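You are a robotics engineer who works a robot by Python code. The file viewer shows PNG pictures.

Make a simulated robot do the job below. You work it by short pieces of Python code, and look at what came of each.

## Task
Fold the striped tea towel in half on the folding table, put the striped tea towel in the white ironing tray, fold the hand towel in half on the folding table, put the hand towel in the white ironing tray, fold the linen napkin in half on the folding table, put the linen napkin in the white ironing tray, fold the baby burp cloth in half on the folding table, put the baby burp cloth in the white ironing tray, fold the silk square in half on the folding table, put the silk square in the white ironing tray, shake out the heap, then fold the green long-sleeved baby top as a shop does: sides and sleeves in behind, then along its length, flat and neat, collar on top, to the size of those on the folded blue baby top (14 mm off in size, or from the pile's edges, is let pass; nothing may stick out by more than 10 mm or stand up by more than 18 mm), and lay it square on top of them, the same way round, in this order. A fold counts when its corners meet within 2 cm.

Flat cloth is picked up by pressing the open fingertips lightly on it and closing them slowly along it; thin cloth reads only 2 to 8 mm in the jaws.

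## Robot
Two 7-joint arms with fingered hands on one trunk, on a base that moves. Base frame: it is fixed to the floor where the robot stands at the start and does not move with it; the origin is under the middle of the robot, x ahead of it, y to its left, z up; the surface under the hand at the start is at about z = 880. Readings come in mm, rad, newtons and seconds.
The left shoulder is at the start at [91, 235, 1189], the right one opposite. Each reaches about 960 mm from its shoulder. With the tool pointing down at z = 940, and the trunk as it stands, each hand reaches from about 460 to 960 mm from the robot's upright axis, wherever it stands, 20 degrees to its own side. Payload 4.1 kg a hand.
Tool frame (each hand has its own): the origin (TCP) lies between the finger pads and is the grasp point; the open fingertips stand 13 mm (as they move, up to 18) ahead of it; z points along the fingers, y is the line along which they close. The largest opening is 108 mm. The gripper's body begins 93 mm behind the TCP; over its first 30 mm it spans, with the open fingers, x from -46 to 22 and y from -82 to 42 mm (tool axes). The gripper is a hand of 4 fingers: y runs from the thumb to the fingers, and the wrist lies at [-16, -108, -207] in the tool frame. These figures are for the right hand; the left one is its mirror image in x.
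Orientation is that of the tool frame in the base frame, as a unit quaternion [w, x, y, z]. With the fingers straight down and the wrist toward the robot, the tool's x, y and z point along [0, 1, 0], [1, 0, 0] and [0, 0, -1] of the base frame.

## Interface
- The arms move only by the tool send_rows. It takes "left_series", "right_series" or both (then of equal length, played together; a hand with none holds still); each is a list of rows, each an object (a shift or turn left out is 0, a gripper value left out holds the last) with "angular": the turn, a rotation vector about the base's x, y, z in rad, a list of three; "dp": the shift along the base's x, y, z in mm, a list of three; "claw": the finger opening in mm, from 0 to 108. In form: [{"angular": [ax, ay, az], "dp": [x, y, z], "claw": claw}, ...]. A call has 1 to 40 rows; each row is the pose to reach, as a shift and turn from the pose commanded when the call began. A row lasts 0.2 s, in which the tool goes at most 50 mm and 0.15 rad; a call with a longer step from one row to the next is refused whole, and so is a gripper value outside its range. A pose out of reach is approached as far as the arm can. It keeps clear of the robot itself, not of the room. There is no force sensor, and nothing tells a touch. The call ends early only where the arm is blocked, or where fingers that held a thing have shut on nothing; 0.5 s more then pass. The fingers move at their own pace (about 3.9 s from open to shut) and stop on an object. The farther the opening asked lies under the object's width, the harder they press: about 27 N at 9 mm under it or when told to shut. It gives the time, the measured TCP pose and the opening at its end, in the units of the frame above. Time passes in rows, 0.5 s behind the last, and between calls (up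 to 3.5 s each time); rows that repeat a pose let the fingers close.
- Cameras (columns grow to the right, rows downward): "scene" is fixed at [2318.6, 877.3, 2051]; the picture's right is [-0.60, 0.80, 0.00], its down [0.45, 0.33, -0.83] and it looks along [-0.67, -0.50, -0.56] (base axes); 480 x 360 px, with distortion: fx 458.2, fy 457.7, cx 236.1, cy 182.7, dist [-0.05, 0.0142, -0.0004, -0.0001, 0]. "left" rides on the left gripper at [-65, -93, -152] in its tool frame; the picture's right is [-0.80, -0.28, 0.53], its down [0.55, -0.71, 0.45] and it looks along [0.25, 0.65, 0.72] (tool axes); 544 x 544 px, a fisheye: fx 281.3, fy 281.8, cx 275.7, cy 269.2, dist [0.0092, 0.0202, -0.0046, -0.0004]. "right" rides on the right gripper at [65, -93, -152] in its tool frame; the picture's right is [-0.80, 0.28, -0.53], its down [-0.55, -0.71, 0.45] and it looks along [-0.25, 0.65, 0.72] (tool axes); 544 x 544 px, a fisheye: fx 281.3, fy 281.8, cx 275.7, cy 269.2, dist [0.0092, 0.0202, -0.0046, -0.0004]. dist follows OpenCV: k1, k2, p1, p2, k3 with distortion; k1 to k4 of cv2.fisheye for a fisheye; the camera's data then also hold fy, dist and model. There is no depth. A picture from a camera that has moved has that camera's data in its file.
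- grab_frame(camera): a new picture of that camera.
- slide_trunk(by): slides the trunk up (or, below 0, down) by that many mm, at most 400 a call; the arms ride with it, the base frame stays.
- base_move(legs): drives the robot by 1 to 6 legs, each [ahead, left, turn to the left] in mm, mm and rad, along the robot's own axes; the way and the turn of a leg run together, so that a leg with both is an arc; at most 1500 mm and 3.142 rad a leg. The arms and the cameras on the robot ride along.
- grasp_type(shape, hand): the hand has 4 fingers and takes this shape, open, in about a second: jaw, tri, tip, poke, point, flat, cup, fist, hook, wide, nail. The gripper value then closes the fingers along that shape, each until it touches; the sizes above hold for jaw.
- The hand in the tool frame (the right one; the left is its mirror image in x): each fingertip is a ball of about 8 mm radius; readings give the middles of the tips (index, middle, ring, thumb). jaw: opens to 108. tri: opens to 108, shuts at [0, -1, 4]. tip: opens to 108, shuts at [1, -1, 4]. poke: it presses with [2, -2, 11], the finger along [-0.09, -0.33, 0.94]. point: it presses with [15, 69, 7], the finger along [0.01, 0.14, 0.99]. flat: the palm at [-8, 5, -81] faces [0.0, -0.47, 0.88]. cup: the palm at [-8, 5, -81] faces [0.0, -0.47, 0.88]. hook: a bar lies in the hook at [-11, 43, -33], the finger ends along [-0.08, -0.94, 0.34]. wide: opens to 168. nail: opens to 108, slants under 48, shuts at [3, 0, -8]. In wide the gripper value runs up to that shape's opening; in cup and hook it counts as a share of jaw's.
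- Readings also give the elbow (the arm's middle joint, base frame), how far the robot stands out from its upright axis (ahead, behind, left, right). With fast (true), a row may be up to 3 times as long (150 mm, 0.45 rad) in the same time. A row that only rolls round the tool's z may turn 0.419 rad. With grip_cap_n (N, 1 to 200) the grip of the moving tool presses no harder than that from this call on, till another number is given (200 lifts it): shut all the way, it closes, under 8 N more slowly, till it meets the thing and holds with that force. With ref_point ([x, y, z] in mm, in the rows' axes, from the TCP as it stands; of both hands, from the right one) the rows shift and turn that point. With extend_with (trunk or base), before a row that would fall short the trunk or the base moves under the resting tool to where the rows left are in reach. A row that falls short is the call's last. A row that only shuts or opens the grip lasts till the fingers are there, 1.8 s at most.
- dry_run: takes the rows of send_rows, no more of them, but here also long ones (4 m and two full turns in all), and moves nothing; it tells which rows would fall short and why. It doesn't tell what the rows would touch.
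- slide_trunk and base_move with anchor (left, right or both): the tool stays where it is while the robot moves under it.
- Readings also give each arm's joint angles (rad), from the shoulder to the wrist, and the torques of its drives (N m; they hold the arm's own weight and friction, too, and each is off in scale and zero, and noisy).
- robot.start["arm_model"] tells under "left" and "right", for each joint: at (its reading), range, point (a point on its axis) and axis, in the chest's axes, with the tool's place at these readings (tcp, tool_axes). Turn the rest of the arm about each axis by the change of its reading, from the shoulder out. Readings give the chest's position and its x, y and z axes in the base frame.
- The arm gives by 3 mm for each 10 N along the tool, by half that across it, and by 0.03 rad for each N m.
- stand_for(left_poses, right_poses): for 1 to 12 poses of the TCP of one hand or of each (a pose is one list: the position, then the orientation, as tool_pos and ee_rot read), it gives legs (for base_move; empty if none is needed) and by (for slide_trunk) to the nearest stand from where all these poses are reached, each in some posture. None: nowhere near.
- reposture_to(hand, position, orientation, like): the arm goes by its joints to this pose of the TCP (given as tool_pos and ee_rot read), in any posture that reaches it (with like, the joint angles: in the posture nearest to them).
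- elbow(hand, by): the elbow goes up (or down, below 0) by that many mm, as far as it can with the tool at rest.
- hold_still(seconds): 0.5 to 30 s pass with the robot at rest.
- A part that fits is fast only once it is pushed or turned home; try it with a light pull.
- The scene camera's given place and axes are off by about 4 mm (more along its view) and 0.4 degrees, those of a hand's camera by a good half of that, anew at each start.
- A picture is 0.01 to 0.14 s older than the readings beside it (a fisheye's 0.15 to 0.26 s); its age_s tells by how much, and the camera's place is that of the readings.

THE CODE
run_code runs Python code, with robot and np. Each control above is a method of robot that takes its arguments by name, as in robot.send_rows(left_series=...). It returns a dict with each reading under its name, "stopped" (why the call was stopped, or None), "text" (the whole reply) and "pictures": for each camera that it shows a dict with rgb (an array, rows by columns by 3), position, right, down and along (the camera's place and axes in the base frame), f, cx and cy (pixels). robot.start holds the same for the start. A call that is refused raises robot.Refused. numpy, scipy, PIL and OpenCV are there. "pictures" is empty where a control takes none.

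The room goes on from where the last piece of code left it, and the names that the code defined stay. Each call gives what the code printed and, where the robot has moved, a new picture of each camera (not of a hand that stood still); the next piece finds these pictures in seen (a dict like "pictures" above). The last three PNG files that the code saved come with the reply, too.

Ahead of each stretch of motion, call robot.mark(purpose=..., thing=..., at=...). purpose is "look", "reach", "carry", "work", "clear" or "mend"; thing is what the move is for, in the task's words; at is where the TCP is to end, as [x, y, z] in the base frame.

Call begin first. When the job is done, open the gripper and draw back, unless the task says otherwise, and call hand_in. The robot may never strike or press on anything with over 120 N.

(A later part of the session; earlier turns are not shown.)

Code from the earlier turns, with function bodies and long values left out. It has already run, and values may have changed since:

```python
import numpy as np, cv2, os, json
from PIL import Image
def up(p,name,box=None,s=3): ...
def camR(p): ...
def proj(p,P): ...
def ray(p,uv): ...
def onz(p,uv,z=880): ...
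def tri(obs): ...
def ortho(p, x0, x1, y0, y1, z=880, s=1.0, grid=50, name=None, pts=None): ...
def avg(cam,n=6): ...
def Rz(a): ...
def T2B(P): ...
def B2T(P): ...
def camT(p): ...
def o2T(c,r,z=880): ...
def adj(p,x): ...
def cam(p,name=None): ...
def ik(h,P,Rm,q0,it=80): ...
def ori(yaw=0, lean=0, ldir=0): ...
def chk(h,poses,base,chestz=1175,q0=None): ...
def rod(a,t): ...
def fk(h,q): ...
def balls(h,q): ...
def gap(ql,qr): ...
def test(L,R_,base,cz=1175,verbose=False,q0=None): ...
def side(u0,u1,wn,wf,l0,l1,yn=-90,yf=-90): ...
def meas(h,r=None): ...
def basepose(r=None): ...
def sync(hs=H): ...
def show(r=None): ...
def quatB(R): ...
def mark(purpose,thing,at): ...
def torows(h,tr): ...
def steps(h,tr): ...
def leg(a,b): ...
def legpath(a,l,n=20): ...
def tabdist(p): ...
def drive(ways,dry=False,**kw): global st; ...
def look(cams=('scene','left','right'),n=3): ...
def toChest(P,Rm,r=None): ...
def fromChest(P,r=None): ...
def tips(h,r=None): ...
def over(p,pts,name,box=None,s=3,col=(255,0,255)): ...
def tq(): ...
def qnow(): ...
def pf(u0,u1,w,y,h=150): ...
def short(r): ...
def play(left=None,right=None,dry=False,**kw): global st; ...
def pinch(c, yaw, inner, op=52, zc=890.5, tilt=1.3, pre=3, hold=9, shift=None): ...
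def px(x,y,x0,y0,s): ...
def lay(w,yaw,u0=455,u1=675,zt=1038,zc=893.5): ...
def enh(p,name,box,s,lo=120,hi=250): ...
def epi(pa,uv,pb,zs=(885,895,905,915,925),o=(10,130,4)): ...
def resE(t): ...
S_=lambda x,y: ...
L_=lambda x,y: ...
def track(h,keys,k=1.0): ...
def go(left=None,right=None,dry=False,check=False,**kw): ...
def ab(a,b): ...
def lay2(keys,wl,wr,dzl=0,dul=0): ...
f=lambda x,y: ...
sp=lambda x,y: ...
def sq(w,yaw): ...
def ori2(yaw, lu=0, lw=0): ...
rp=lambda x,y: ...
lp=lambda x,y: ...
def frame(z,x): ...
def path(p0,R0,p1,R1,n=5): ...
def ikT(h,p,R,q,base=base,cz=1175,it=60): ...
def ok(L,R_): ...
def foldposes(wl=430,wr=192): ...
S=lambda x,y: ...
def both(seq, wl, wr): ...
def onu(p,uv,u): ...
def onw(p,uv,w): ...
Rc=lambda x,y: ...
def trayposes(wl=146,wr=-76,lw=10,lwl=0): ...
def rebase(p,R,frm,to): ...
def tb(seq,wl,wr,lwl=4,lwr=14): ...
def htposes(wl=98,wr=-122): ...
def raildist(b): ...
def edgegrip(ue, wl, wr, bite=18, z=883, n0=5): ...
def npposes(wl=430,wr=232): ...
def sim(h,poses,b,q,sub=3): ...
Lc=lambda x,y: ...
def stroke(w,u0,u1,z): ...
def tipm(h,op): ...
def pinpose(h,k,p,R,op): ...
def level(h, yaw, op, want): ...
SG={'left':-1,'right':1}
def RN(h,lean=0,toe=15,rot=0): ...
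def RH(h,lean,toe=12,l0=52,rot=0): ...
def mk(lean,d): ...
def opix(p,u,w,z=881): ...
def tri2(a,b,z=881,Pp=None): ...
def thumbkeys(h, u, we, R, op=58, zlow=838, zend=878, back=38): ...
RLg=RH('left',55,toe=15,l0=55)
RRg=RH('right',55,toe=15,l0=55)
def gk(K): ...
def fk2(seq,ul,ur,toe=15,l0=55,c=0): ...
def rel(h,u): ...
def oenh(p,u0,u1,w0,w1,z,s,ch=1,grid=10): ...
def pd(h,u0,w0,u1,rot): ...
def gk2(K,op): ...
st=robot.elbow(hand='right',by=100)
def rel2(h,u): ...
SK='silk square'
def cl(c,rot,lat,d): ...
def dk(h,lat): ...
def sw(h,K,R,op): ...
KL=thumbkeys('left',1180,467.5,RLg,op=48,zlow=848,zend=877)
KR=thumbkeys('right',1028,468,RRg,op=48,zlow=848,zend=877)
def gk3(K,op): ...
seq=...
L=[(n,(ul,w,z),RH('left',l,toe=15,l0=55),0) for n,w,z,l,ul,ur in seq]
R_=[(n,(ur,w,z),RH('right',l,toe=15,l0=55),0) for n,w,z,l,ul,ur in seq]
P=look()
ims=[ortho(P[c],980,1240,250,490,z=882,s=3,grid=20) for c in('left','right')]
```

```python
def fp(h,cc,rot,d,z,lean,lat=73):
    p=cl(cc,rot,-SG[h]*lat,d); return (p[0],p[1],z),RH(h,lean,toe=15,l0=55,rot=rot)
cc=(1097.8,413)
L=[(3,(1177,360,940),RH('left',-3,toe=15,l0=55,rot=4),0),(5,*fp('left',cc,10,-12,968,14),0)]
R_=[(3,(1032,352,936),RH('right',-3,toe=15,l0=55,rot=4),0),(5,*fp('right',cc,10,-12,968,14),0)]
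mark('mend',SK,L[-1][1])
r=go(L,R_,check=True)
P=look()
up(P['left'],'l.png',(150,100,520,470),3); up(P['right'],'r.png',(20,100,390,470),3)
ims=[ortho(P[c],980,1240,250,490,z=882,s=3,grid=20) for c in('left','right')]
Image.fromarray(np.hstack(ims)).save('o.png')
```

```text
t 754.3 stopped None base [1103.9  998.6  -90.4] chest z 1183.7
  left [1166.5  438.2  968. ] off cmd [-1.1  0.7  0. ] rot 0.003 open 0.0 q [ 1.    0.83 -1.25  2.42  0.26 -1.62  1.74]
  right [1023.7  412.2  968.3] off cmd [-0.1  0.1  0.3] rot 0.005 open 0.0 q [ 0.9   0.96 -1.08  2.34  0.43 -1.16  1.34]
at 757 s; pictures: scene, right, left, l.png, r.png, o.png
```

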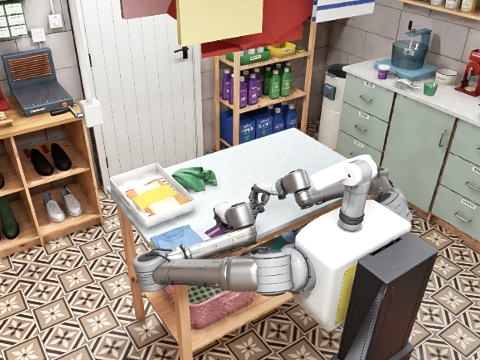

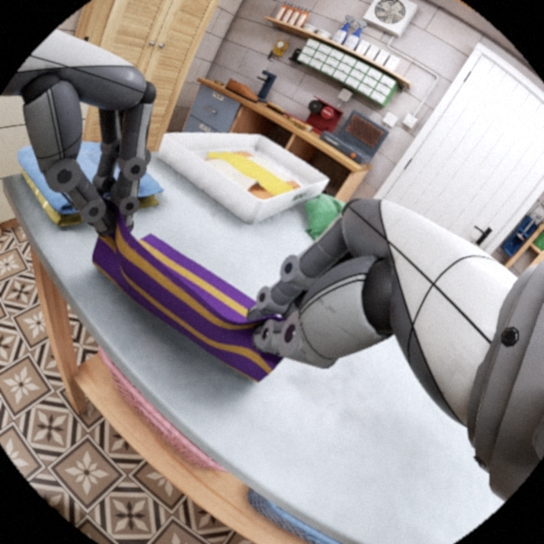

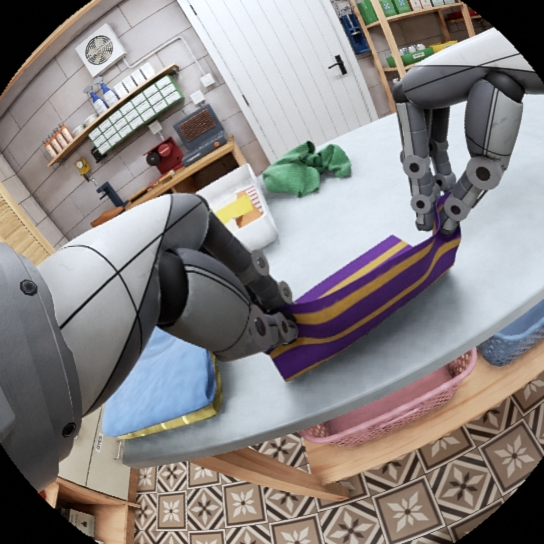

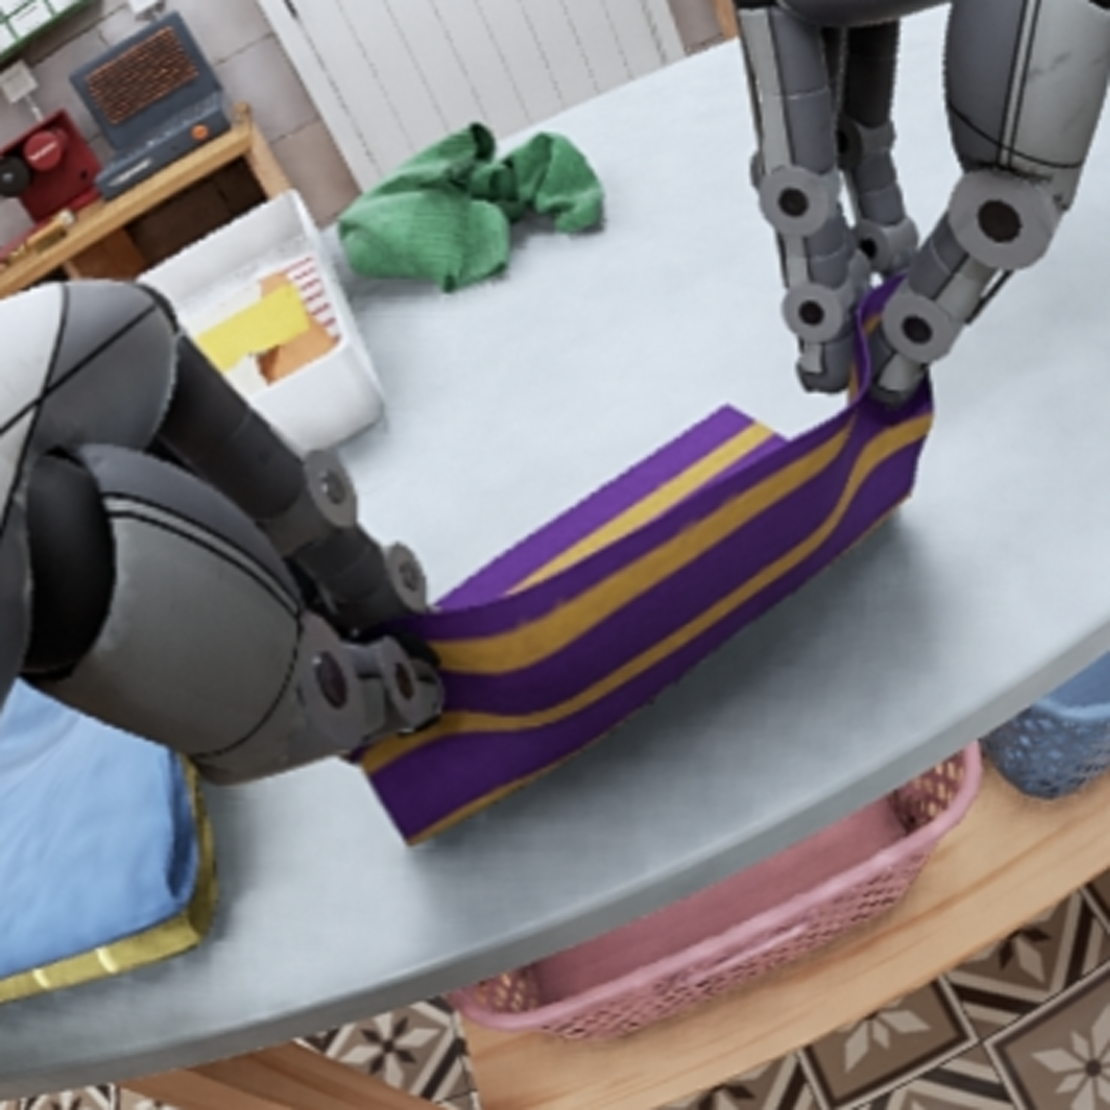

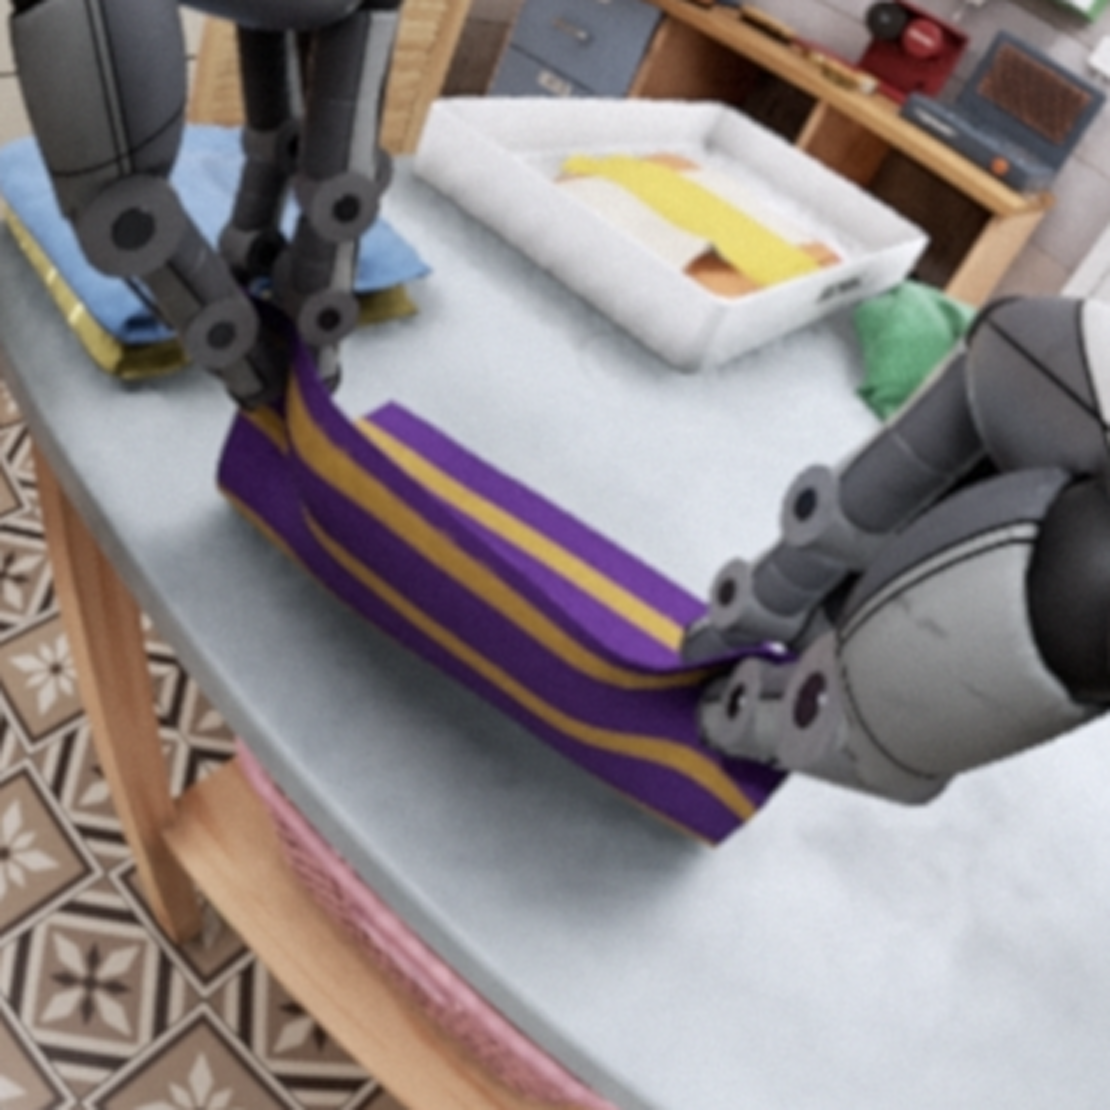

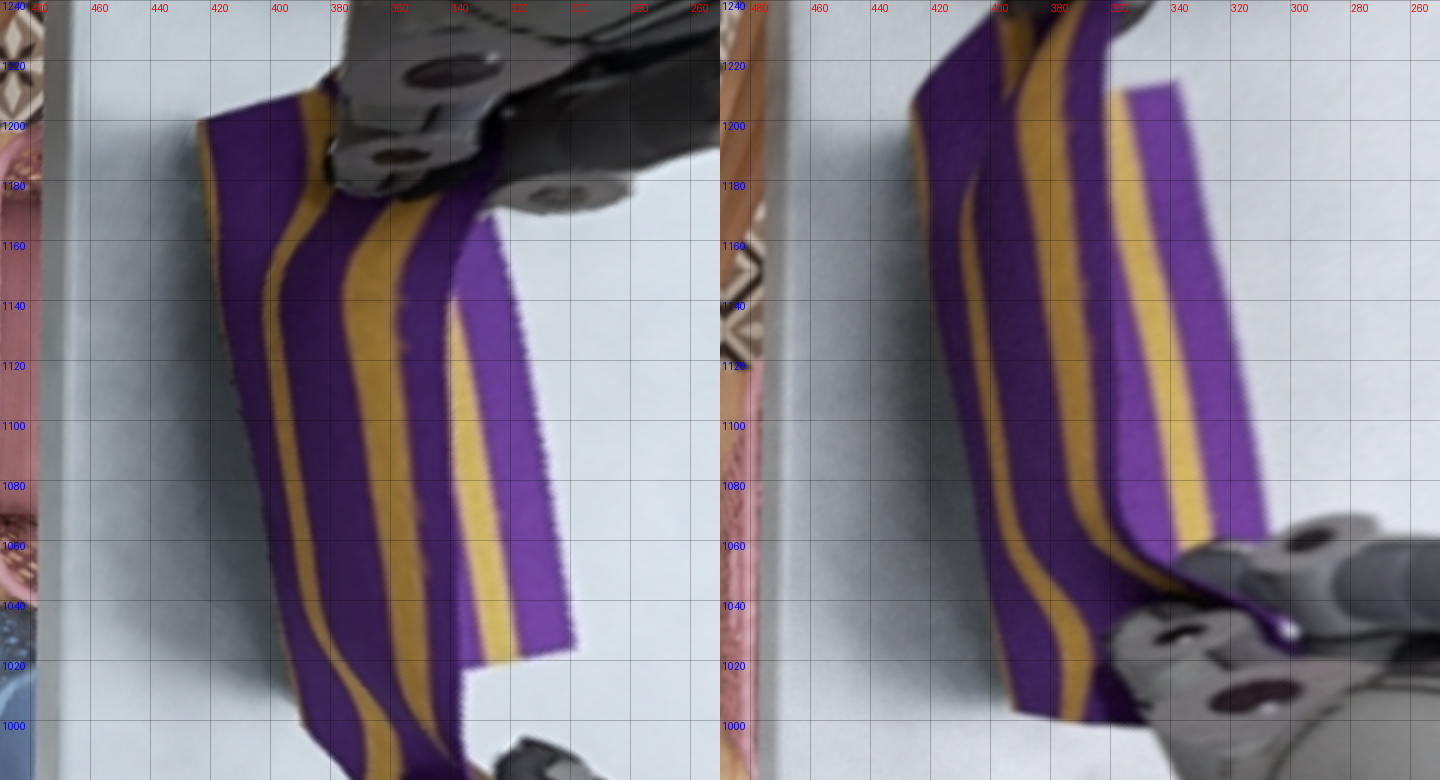

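```python
cc=(1098.2,414.5); rot=11.5
seq=[(3,20,956,5),(3,48,931,-5),(2,63,910,-11),(2,68,901.5,-13)]
L=[(n,*fp('left',cc,rot,d,z,l,73.5),0) for n,d,z,l in seq]; R_=[(n,*fp('right',cc,rot,d,z,l,73.5),0) for n,d,z,l in seq]
mark('work',SK,L[-1][1])
r=go(L,R_,check=True)
P=look()
up(P['left'],'l.png',(150,100,520,470),3); up(P['right'],'r.png',(20,100,390,470),3)
ims=[ortho(P[c],980,1240,250,490,z=882,s=3,grid=20) for c in('left','right')]
Image.fromarray(np.hstack(ims)).save('o.png')
print(np.round(tips('left'),1)); print(np.round(tips('right'),1))
```

```text
t 760.6 stopped None base [1103.9  998.6  -90.4] chest z 1184.4
  left [1182.8  363.6  902.2] off cmd [-0.9  1.1  0.7] rot 0.004 open 0.0 q [ 1.04  0.82 -1.1   2.    0.88 -1.34  1.52]
  right [1040.1  334.1  902.5] off cmd [0.4 0.9 1. ] rot 0.002 open 0.0 q [ 1.15  0.79 -1.16  1.8   1.13 -1.11  1.01]
[[1172.4  359.2  899.2]
 [1191.5  360.1  894. ]
 [1210.4  366.6  895.5]
 [1180.9  370.7  900.9]]
[[1053.1  336.9  899.8]
 [1033.1  331.7  895.6]
 [1014.1  326.2  894.8]
 [1039.2  343.3  900.6]]
at 764 s; pictures: scene, right, left, l.png, r.png, o.png
```

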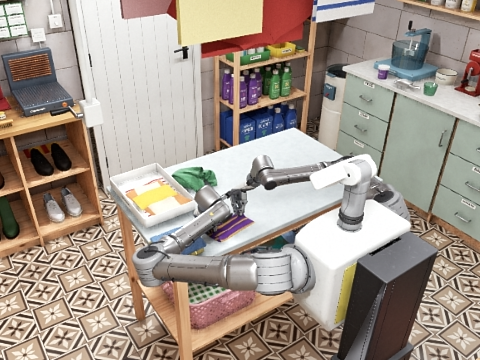

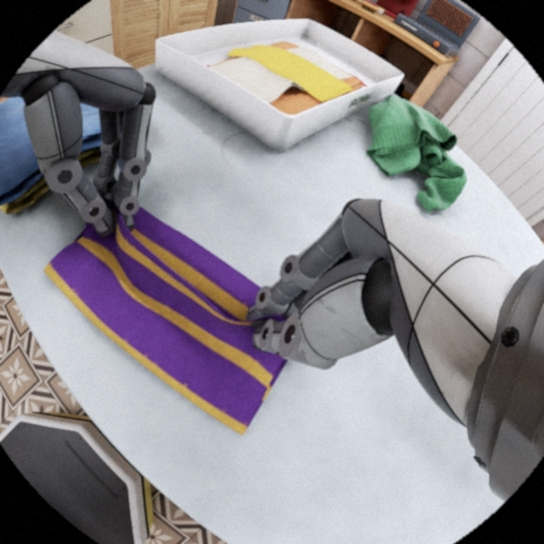

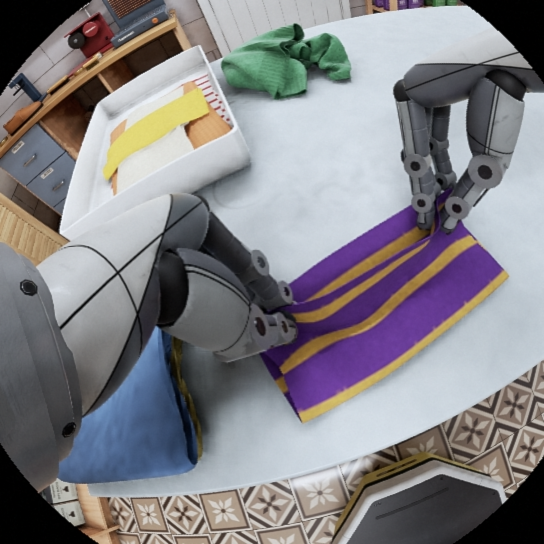

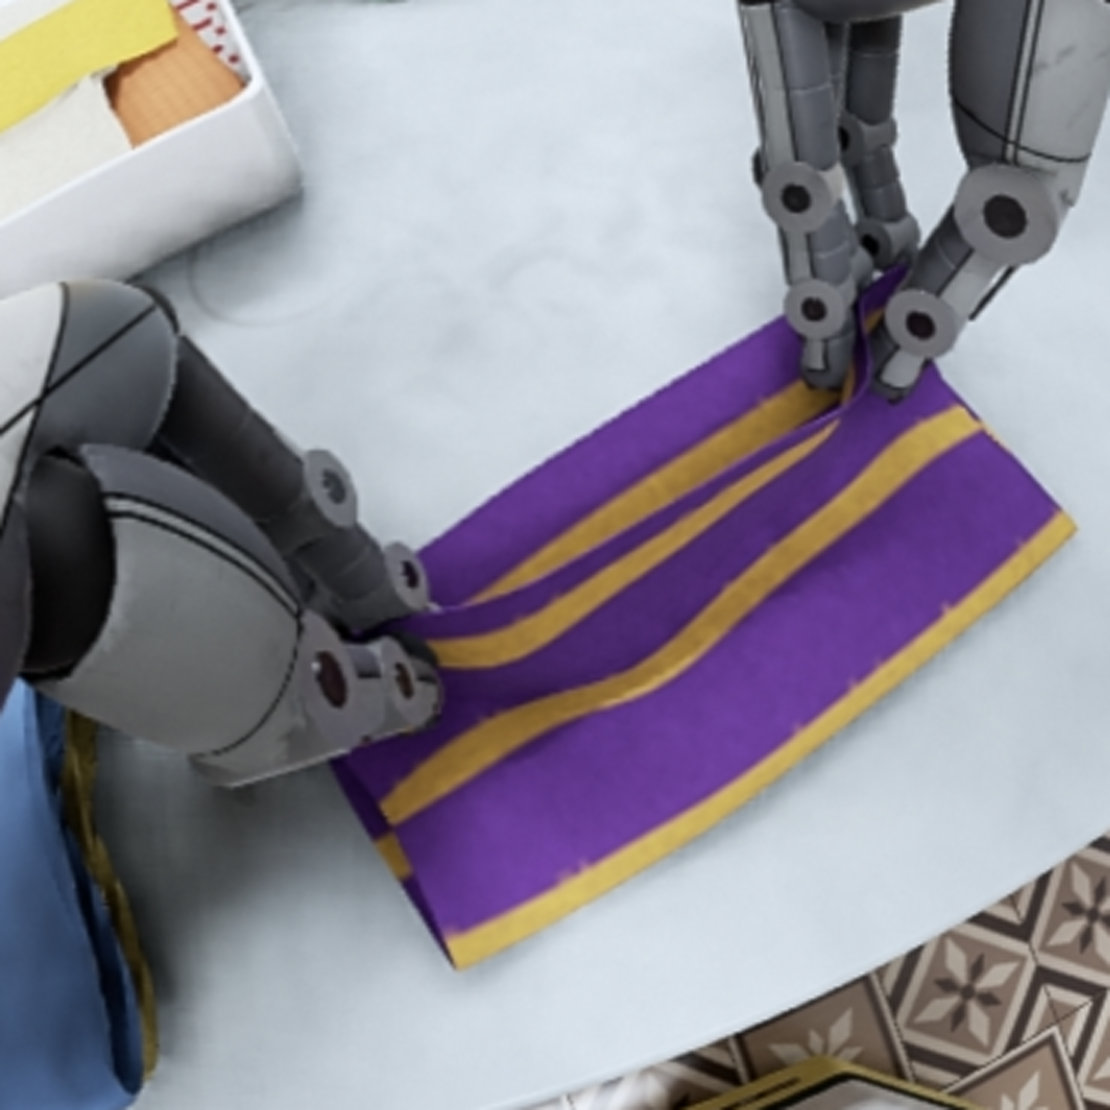

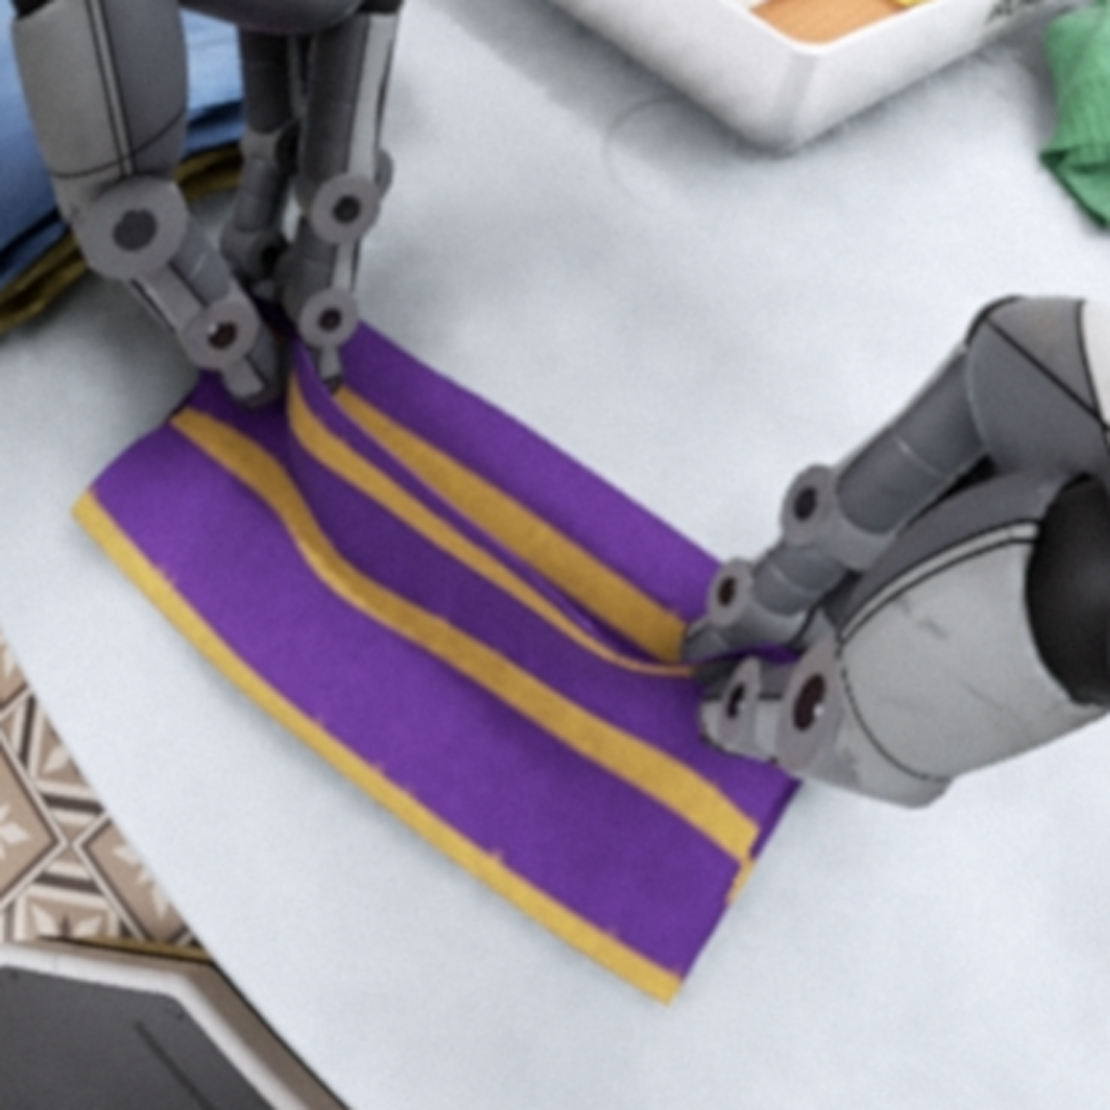

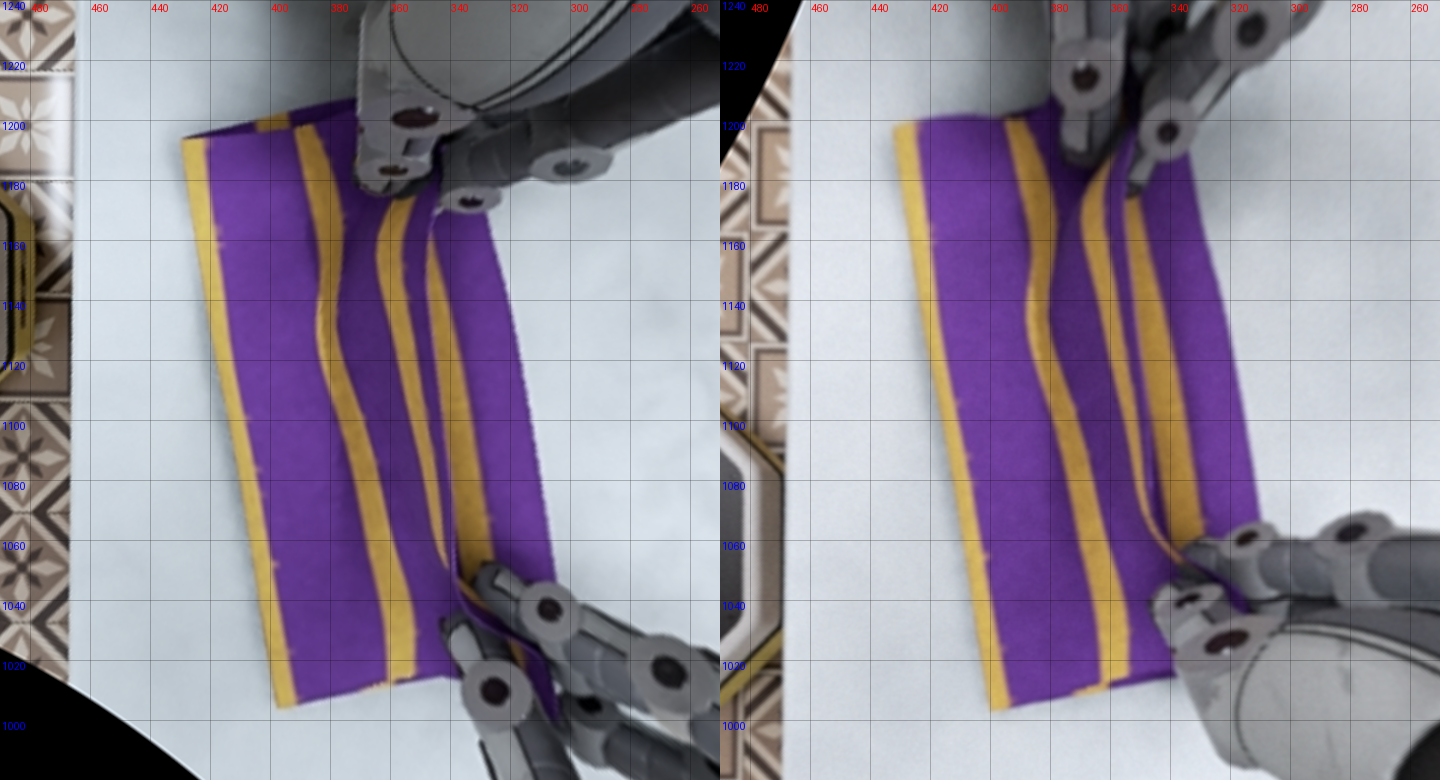

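```python
def rel3(h):
    p=lambda d,z,l: fp(h,cc,rot,d,z,l,73.5)
    e=cl(cc,rot,-SG[h]*72,2)
    return [(3,p(68.5,902.5,-13)[0],None,46),(7,*p(85,914,-15),46),(1,None,None,46),(3,*p(80,948,-10),46),(5,(e[0],e[1],950),RN(h,2,22,rot),14),(2,None,None,14)]
mark('clear',SK,rel3('left')[-2][1])
r=go(rel3('left'),rel3('right'),check=True)
P=look()
up(P['left'],'l.png',(200,130,480,410),4); up(P['right'],'r.png',(70,130,350,410),4)
ims=[ortho(P[c],980,1240,250,490,z=883,s=3,grid=20) for c in('left','right')]
Image.fromarray(np.hstack(ims)).save('o.png')
```

```text
t 770.4 stopped None base [1103.9  998.6  -90.4] chest z 1184.2
  left [1168.5  427.8  951.1] off cmd [-0.7  0.9  1.1] rot 0.003 open 14.5 q [ 1.14  0.84 -1.24  2.31  0.64 -1.53  1.5 ]
  right [1027.7  398.4  950.6] off cmd [-0.3  0.2  0.6] rot 0.004 open 15.9 q [ 1.12  0.94 -1.19  2.2   0.8  -1.14  1.  ]
at 770 s; pictures: scene, right, left, l.png, r.png, o.png
```

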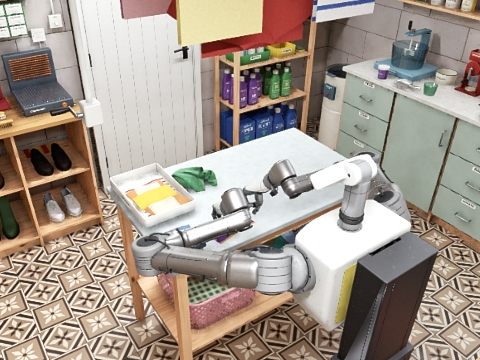

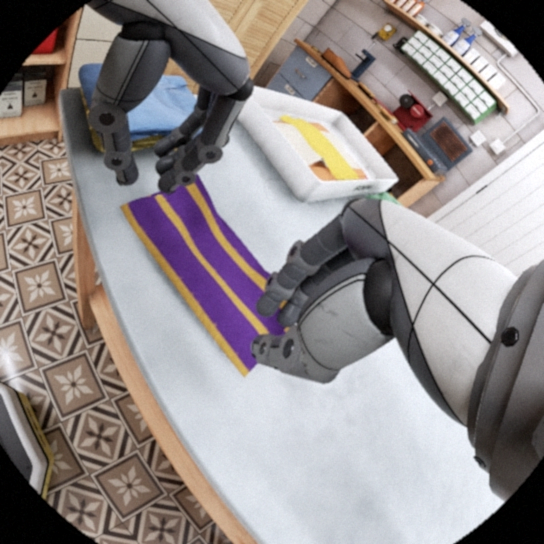

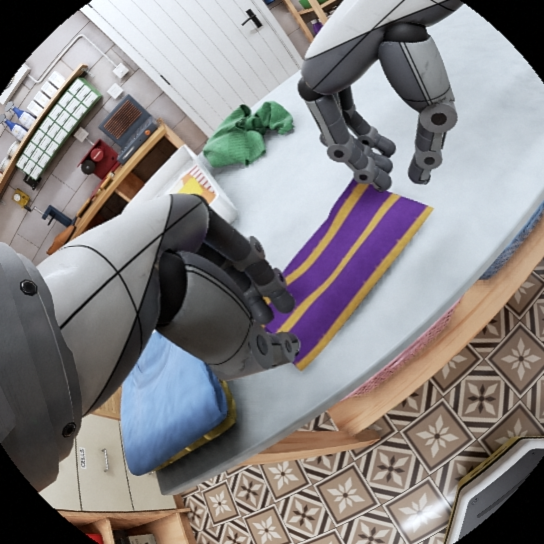

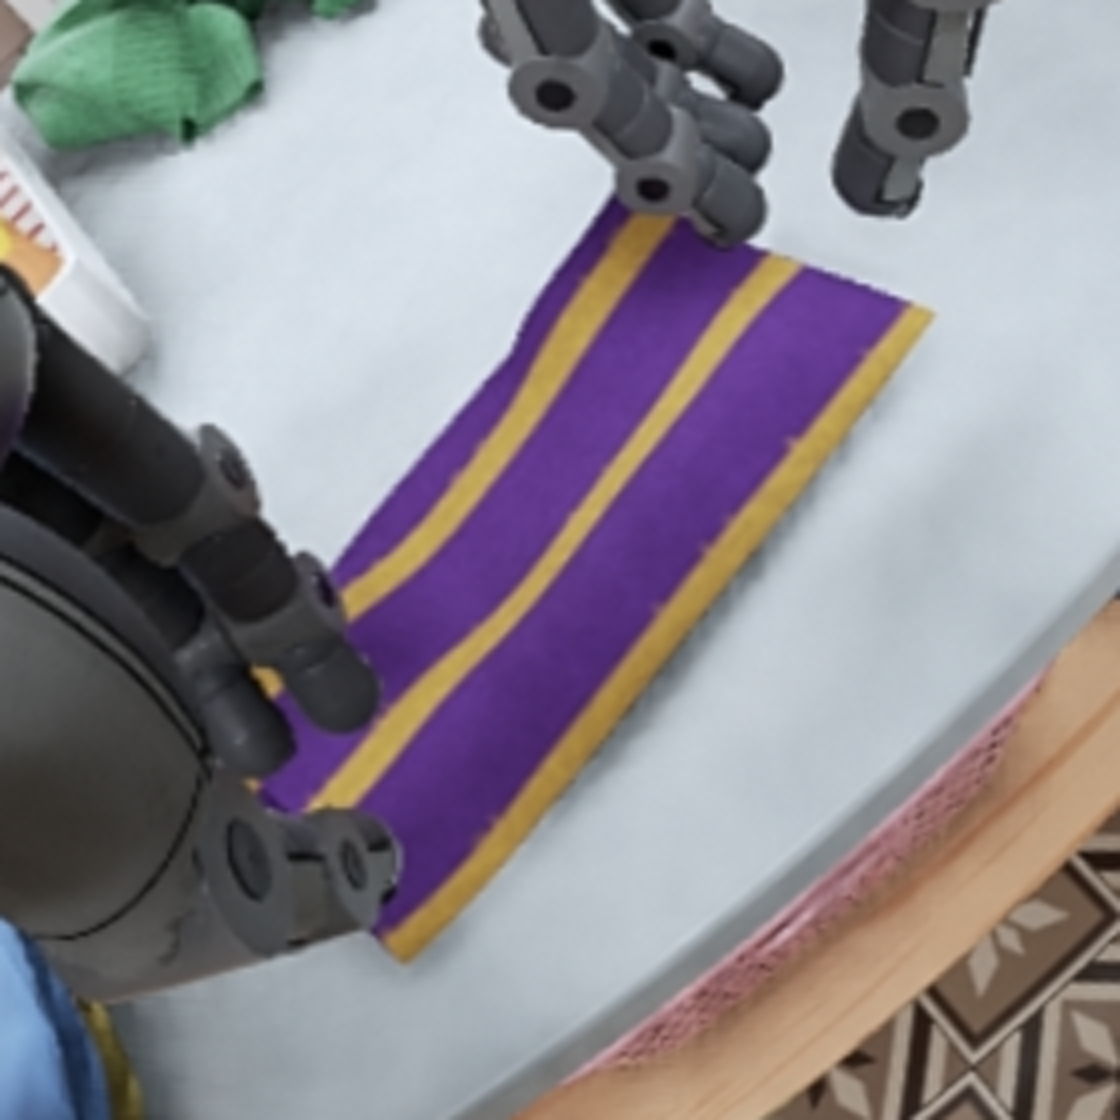

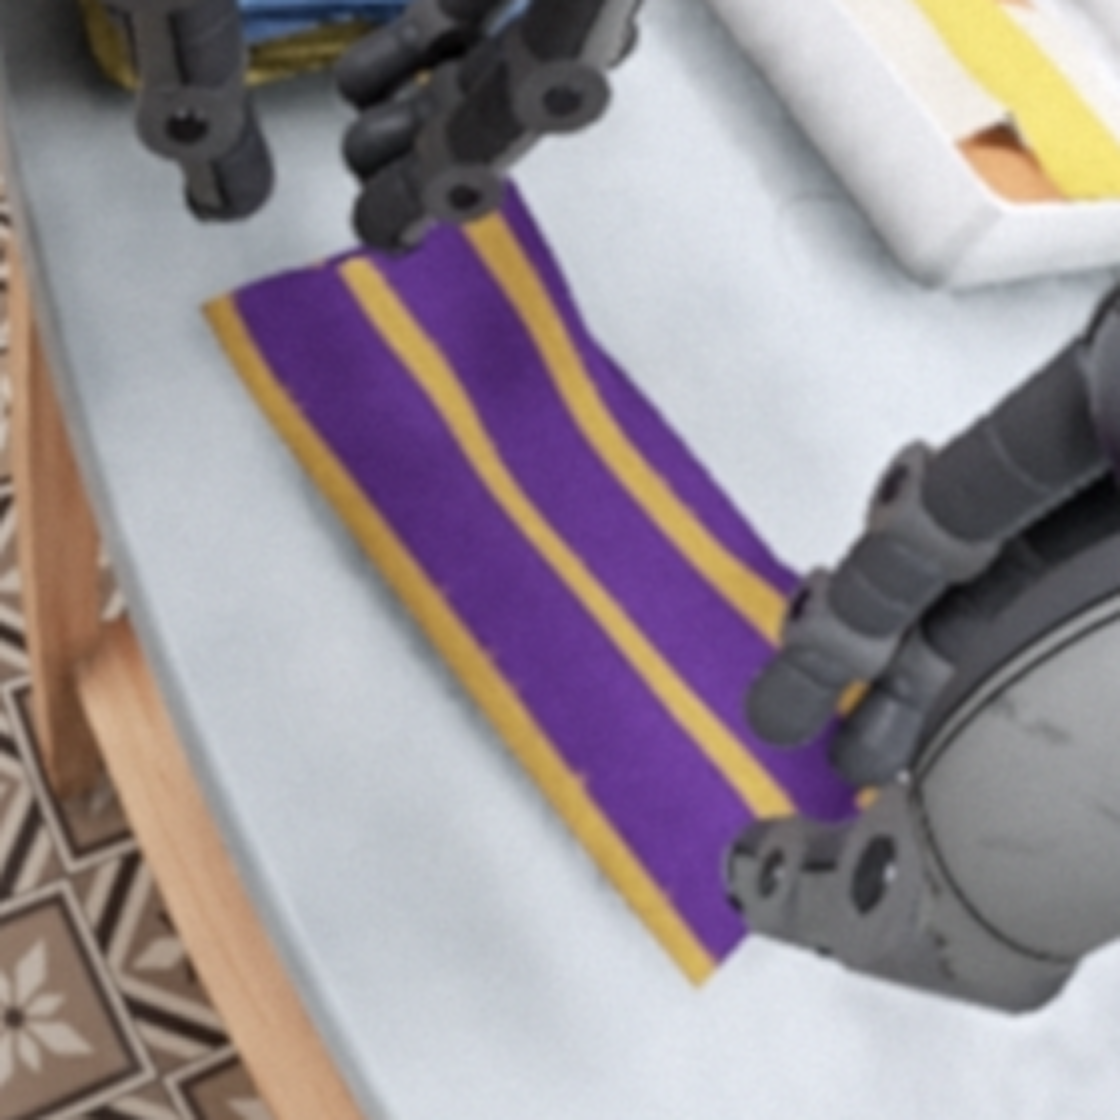

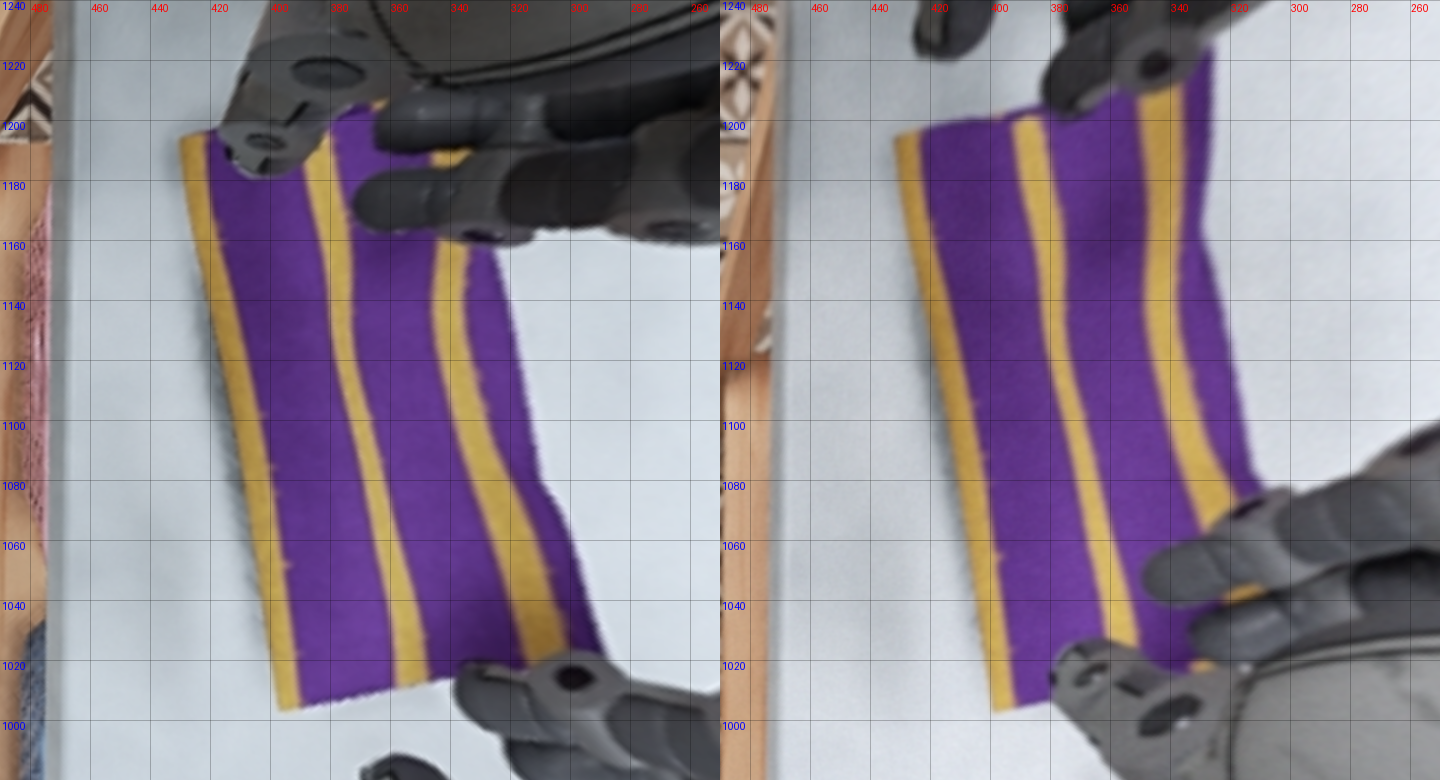

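```python
PS1=P=look(n=8)
up(P['left'],'l.png',(320,160,450,260),9); up(P['right'],'r.png',(110,150,240,250),9)
up(P['scene'],'s.png',(190,200,270,260),12)
```

```text
at 770 s; pictures: l.png, r.png, s.png
```

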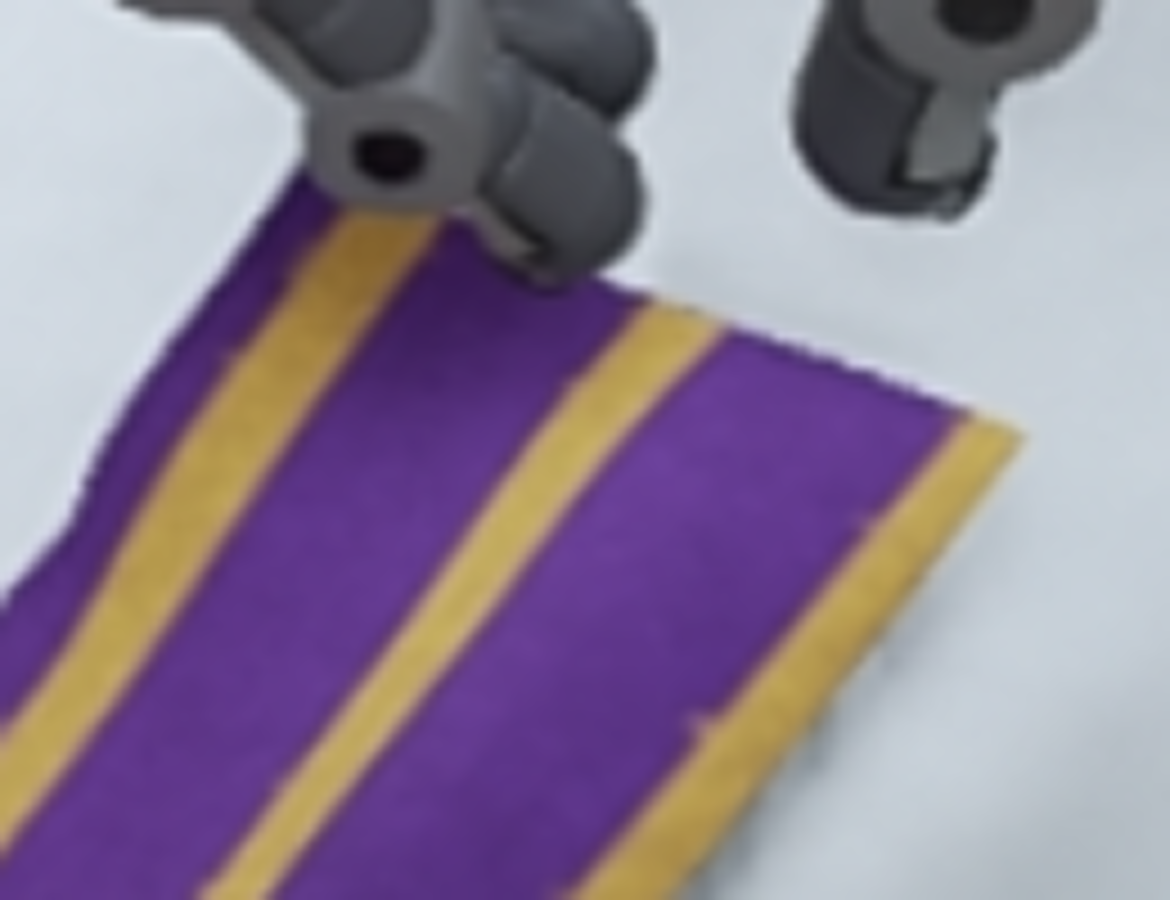

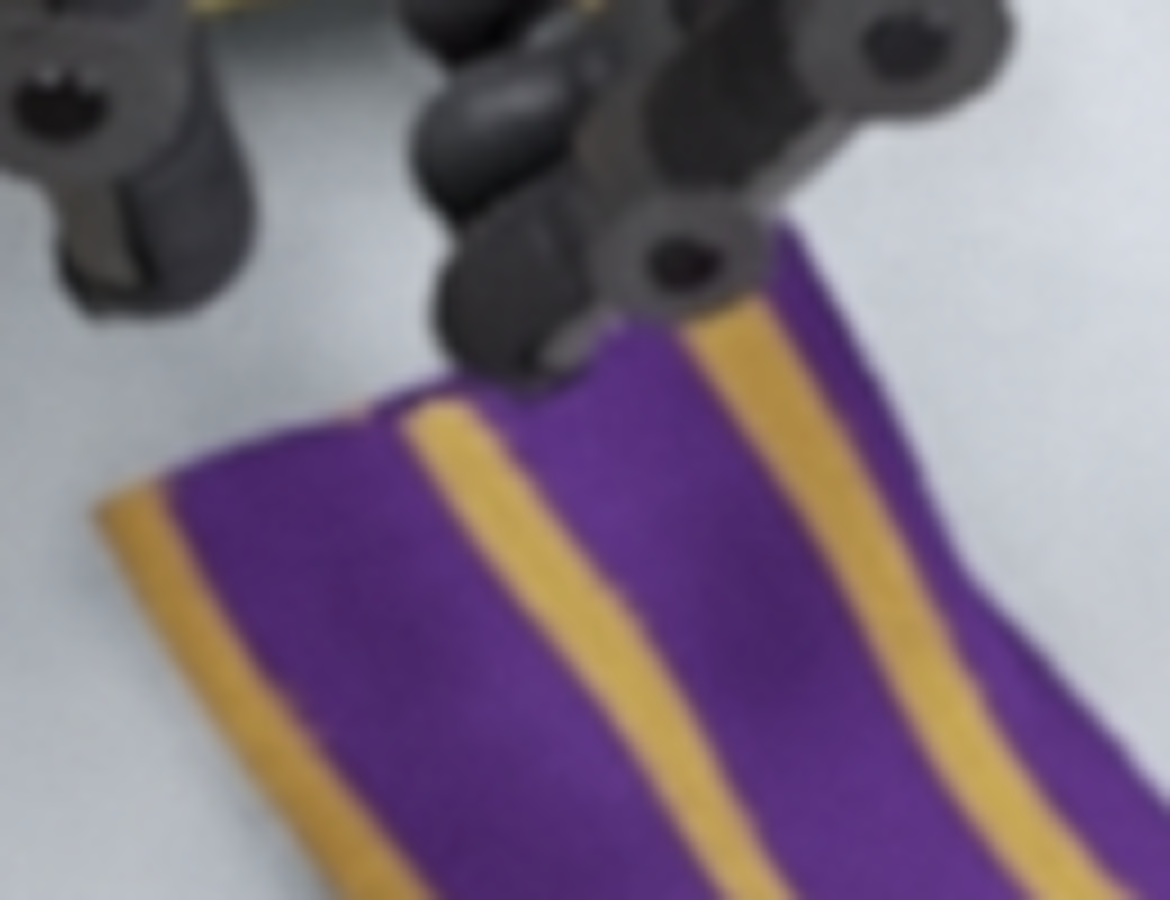

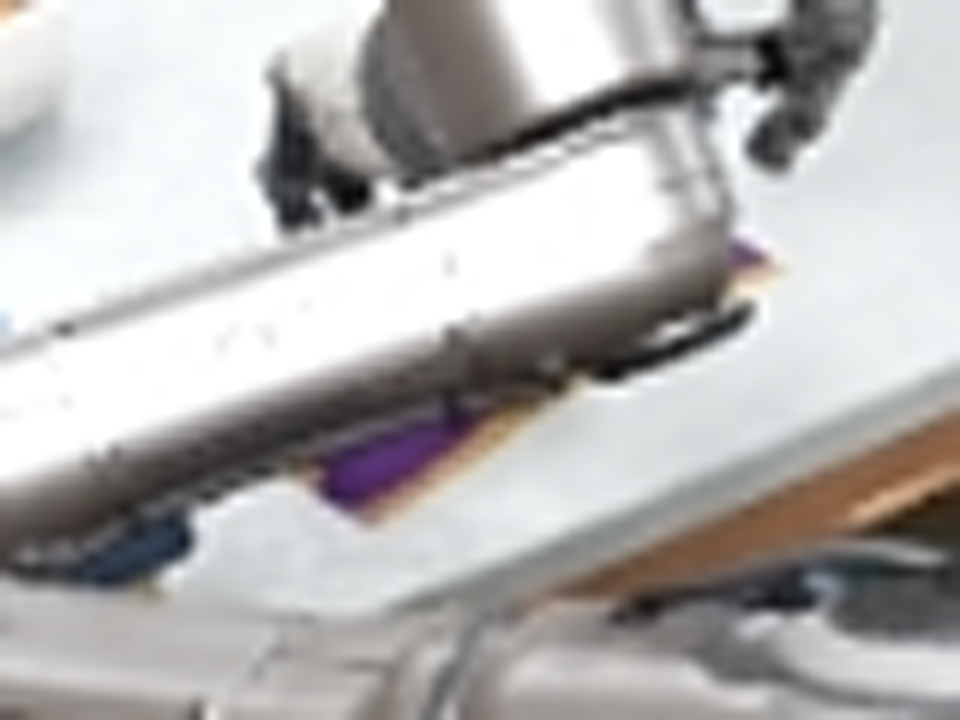

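```python
cc=(1099.5,415); rot=10.5
def pat(h):
    q=lambda d,z,lat=83: (*cl(cc,rot,-SG[h]*lat,d),z)
    return [(4,q(62,918),RN(h,0,22,rot),14),(2,q(71,899),None,14),(2,q(74,892),None,14),(3,None,None,14),(2,q(72,912),None,14),(4,q(-4,948,72),RN(h,2,22,rot),14)]
mark('work',SK,pat('left')[2][1])
r=go(pat('left'),pat('right'),check=True)
P=look(n=4)
up(P['left'],'l.png',(200,130,480,410),4); up(P['right'],'r.png',(70,130,350,410),4)
ims=[ortho(P[c],980,1240,250,490,z=883,s=3,grid=20) for c in('left','right')]
Image.fromarray(np.hstack(ims)).save('o.png')
```

```text
t 774.3 stopped None base [1103.9  998.6  -90.4] chest z 1185.3
  left [1168.6  433.2  948.5] off cmd [-0.9  1.1  0.5] rot 0.003 open 13.6 q [ 1.12  0.84 -1.24  2.32  0.63 -1.52  1.48]
  right [1028.   406.7  948. ] off cmd [-0.   0.9  0. ] rot 0.002 open 16.2 q [ 1.1   0.94 -1.19  2.23  0.77 -1.17  1.04]
at 774 s; pictures: scene, right, left, l.png, r.png, o.png
```

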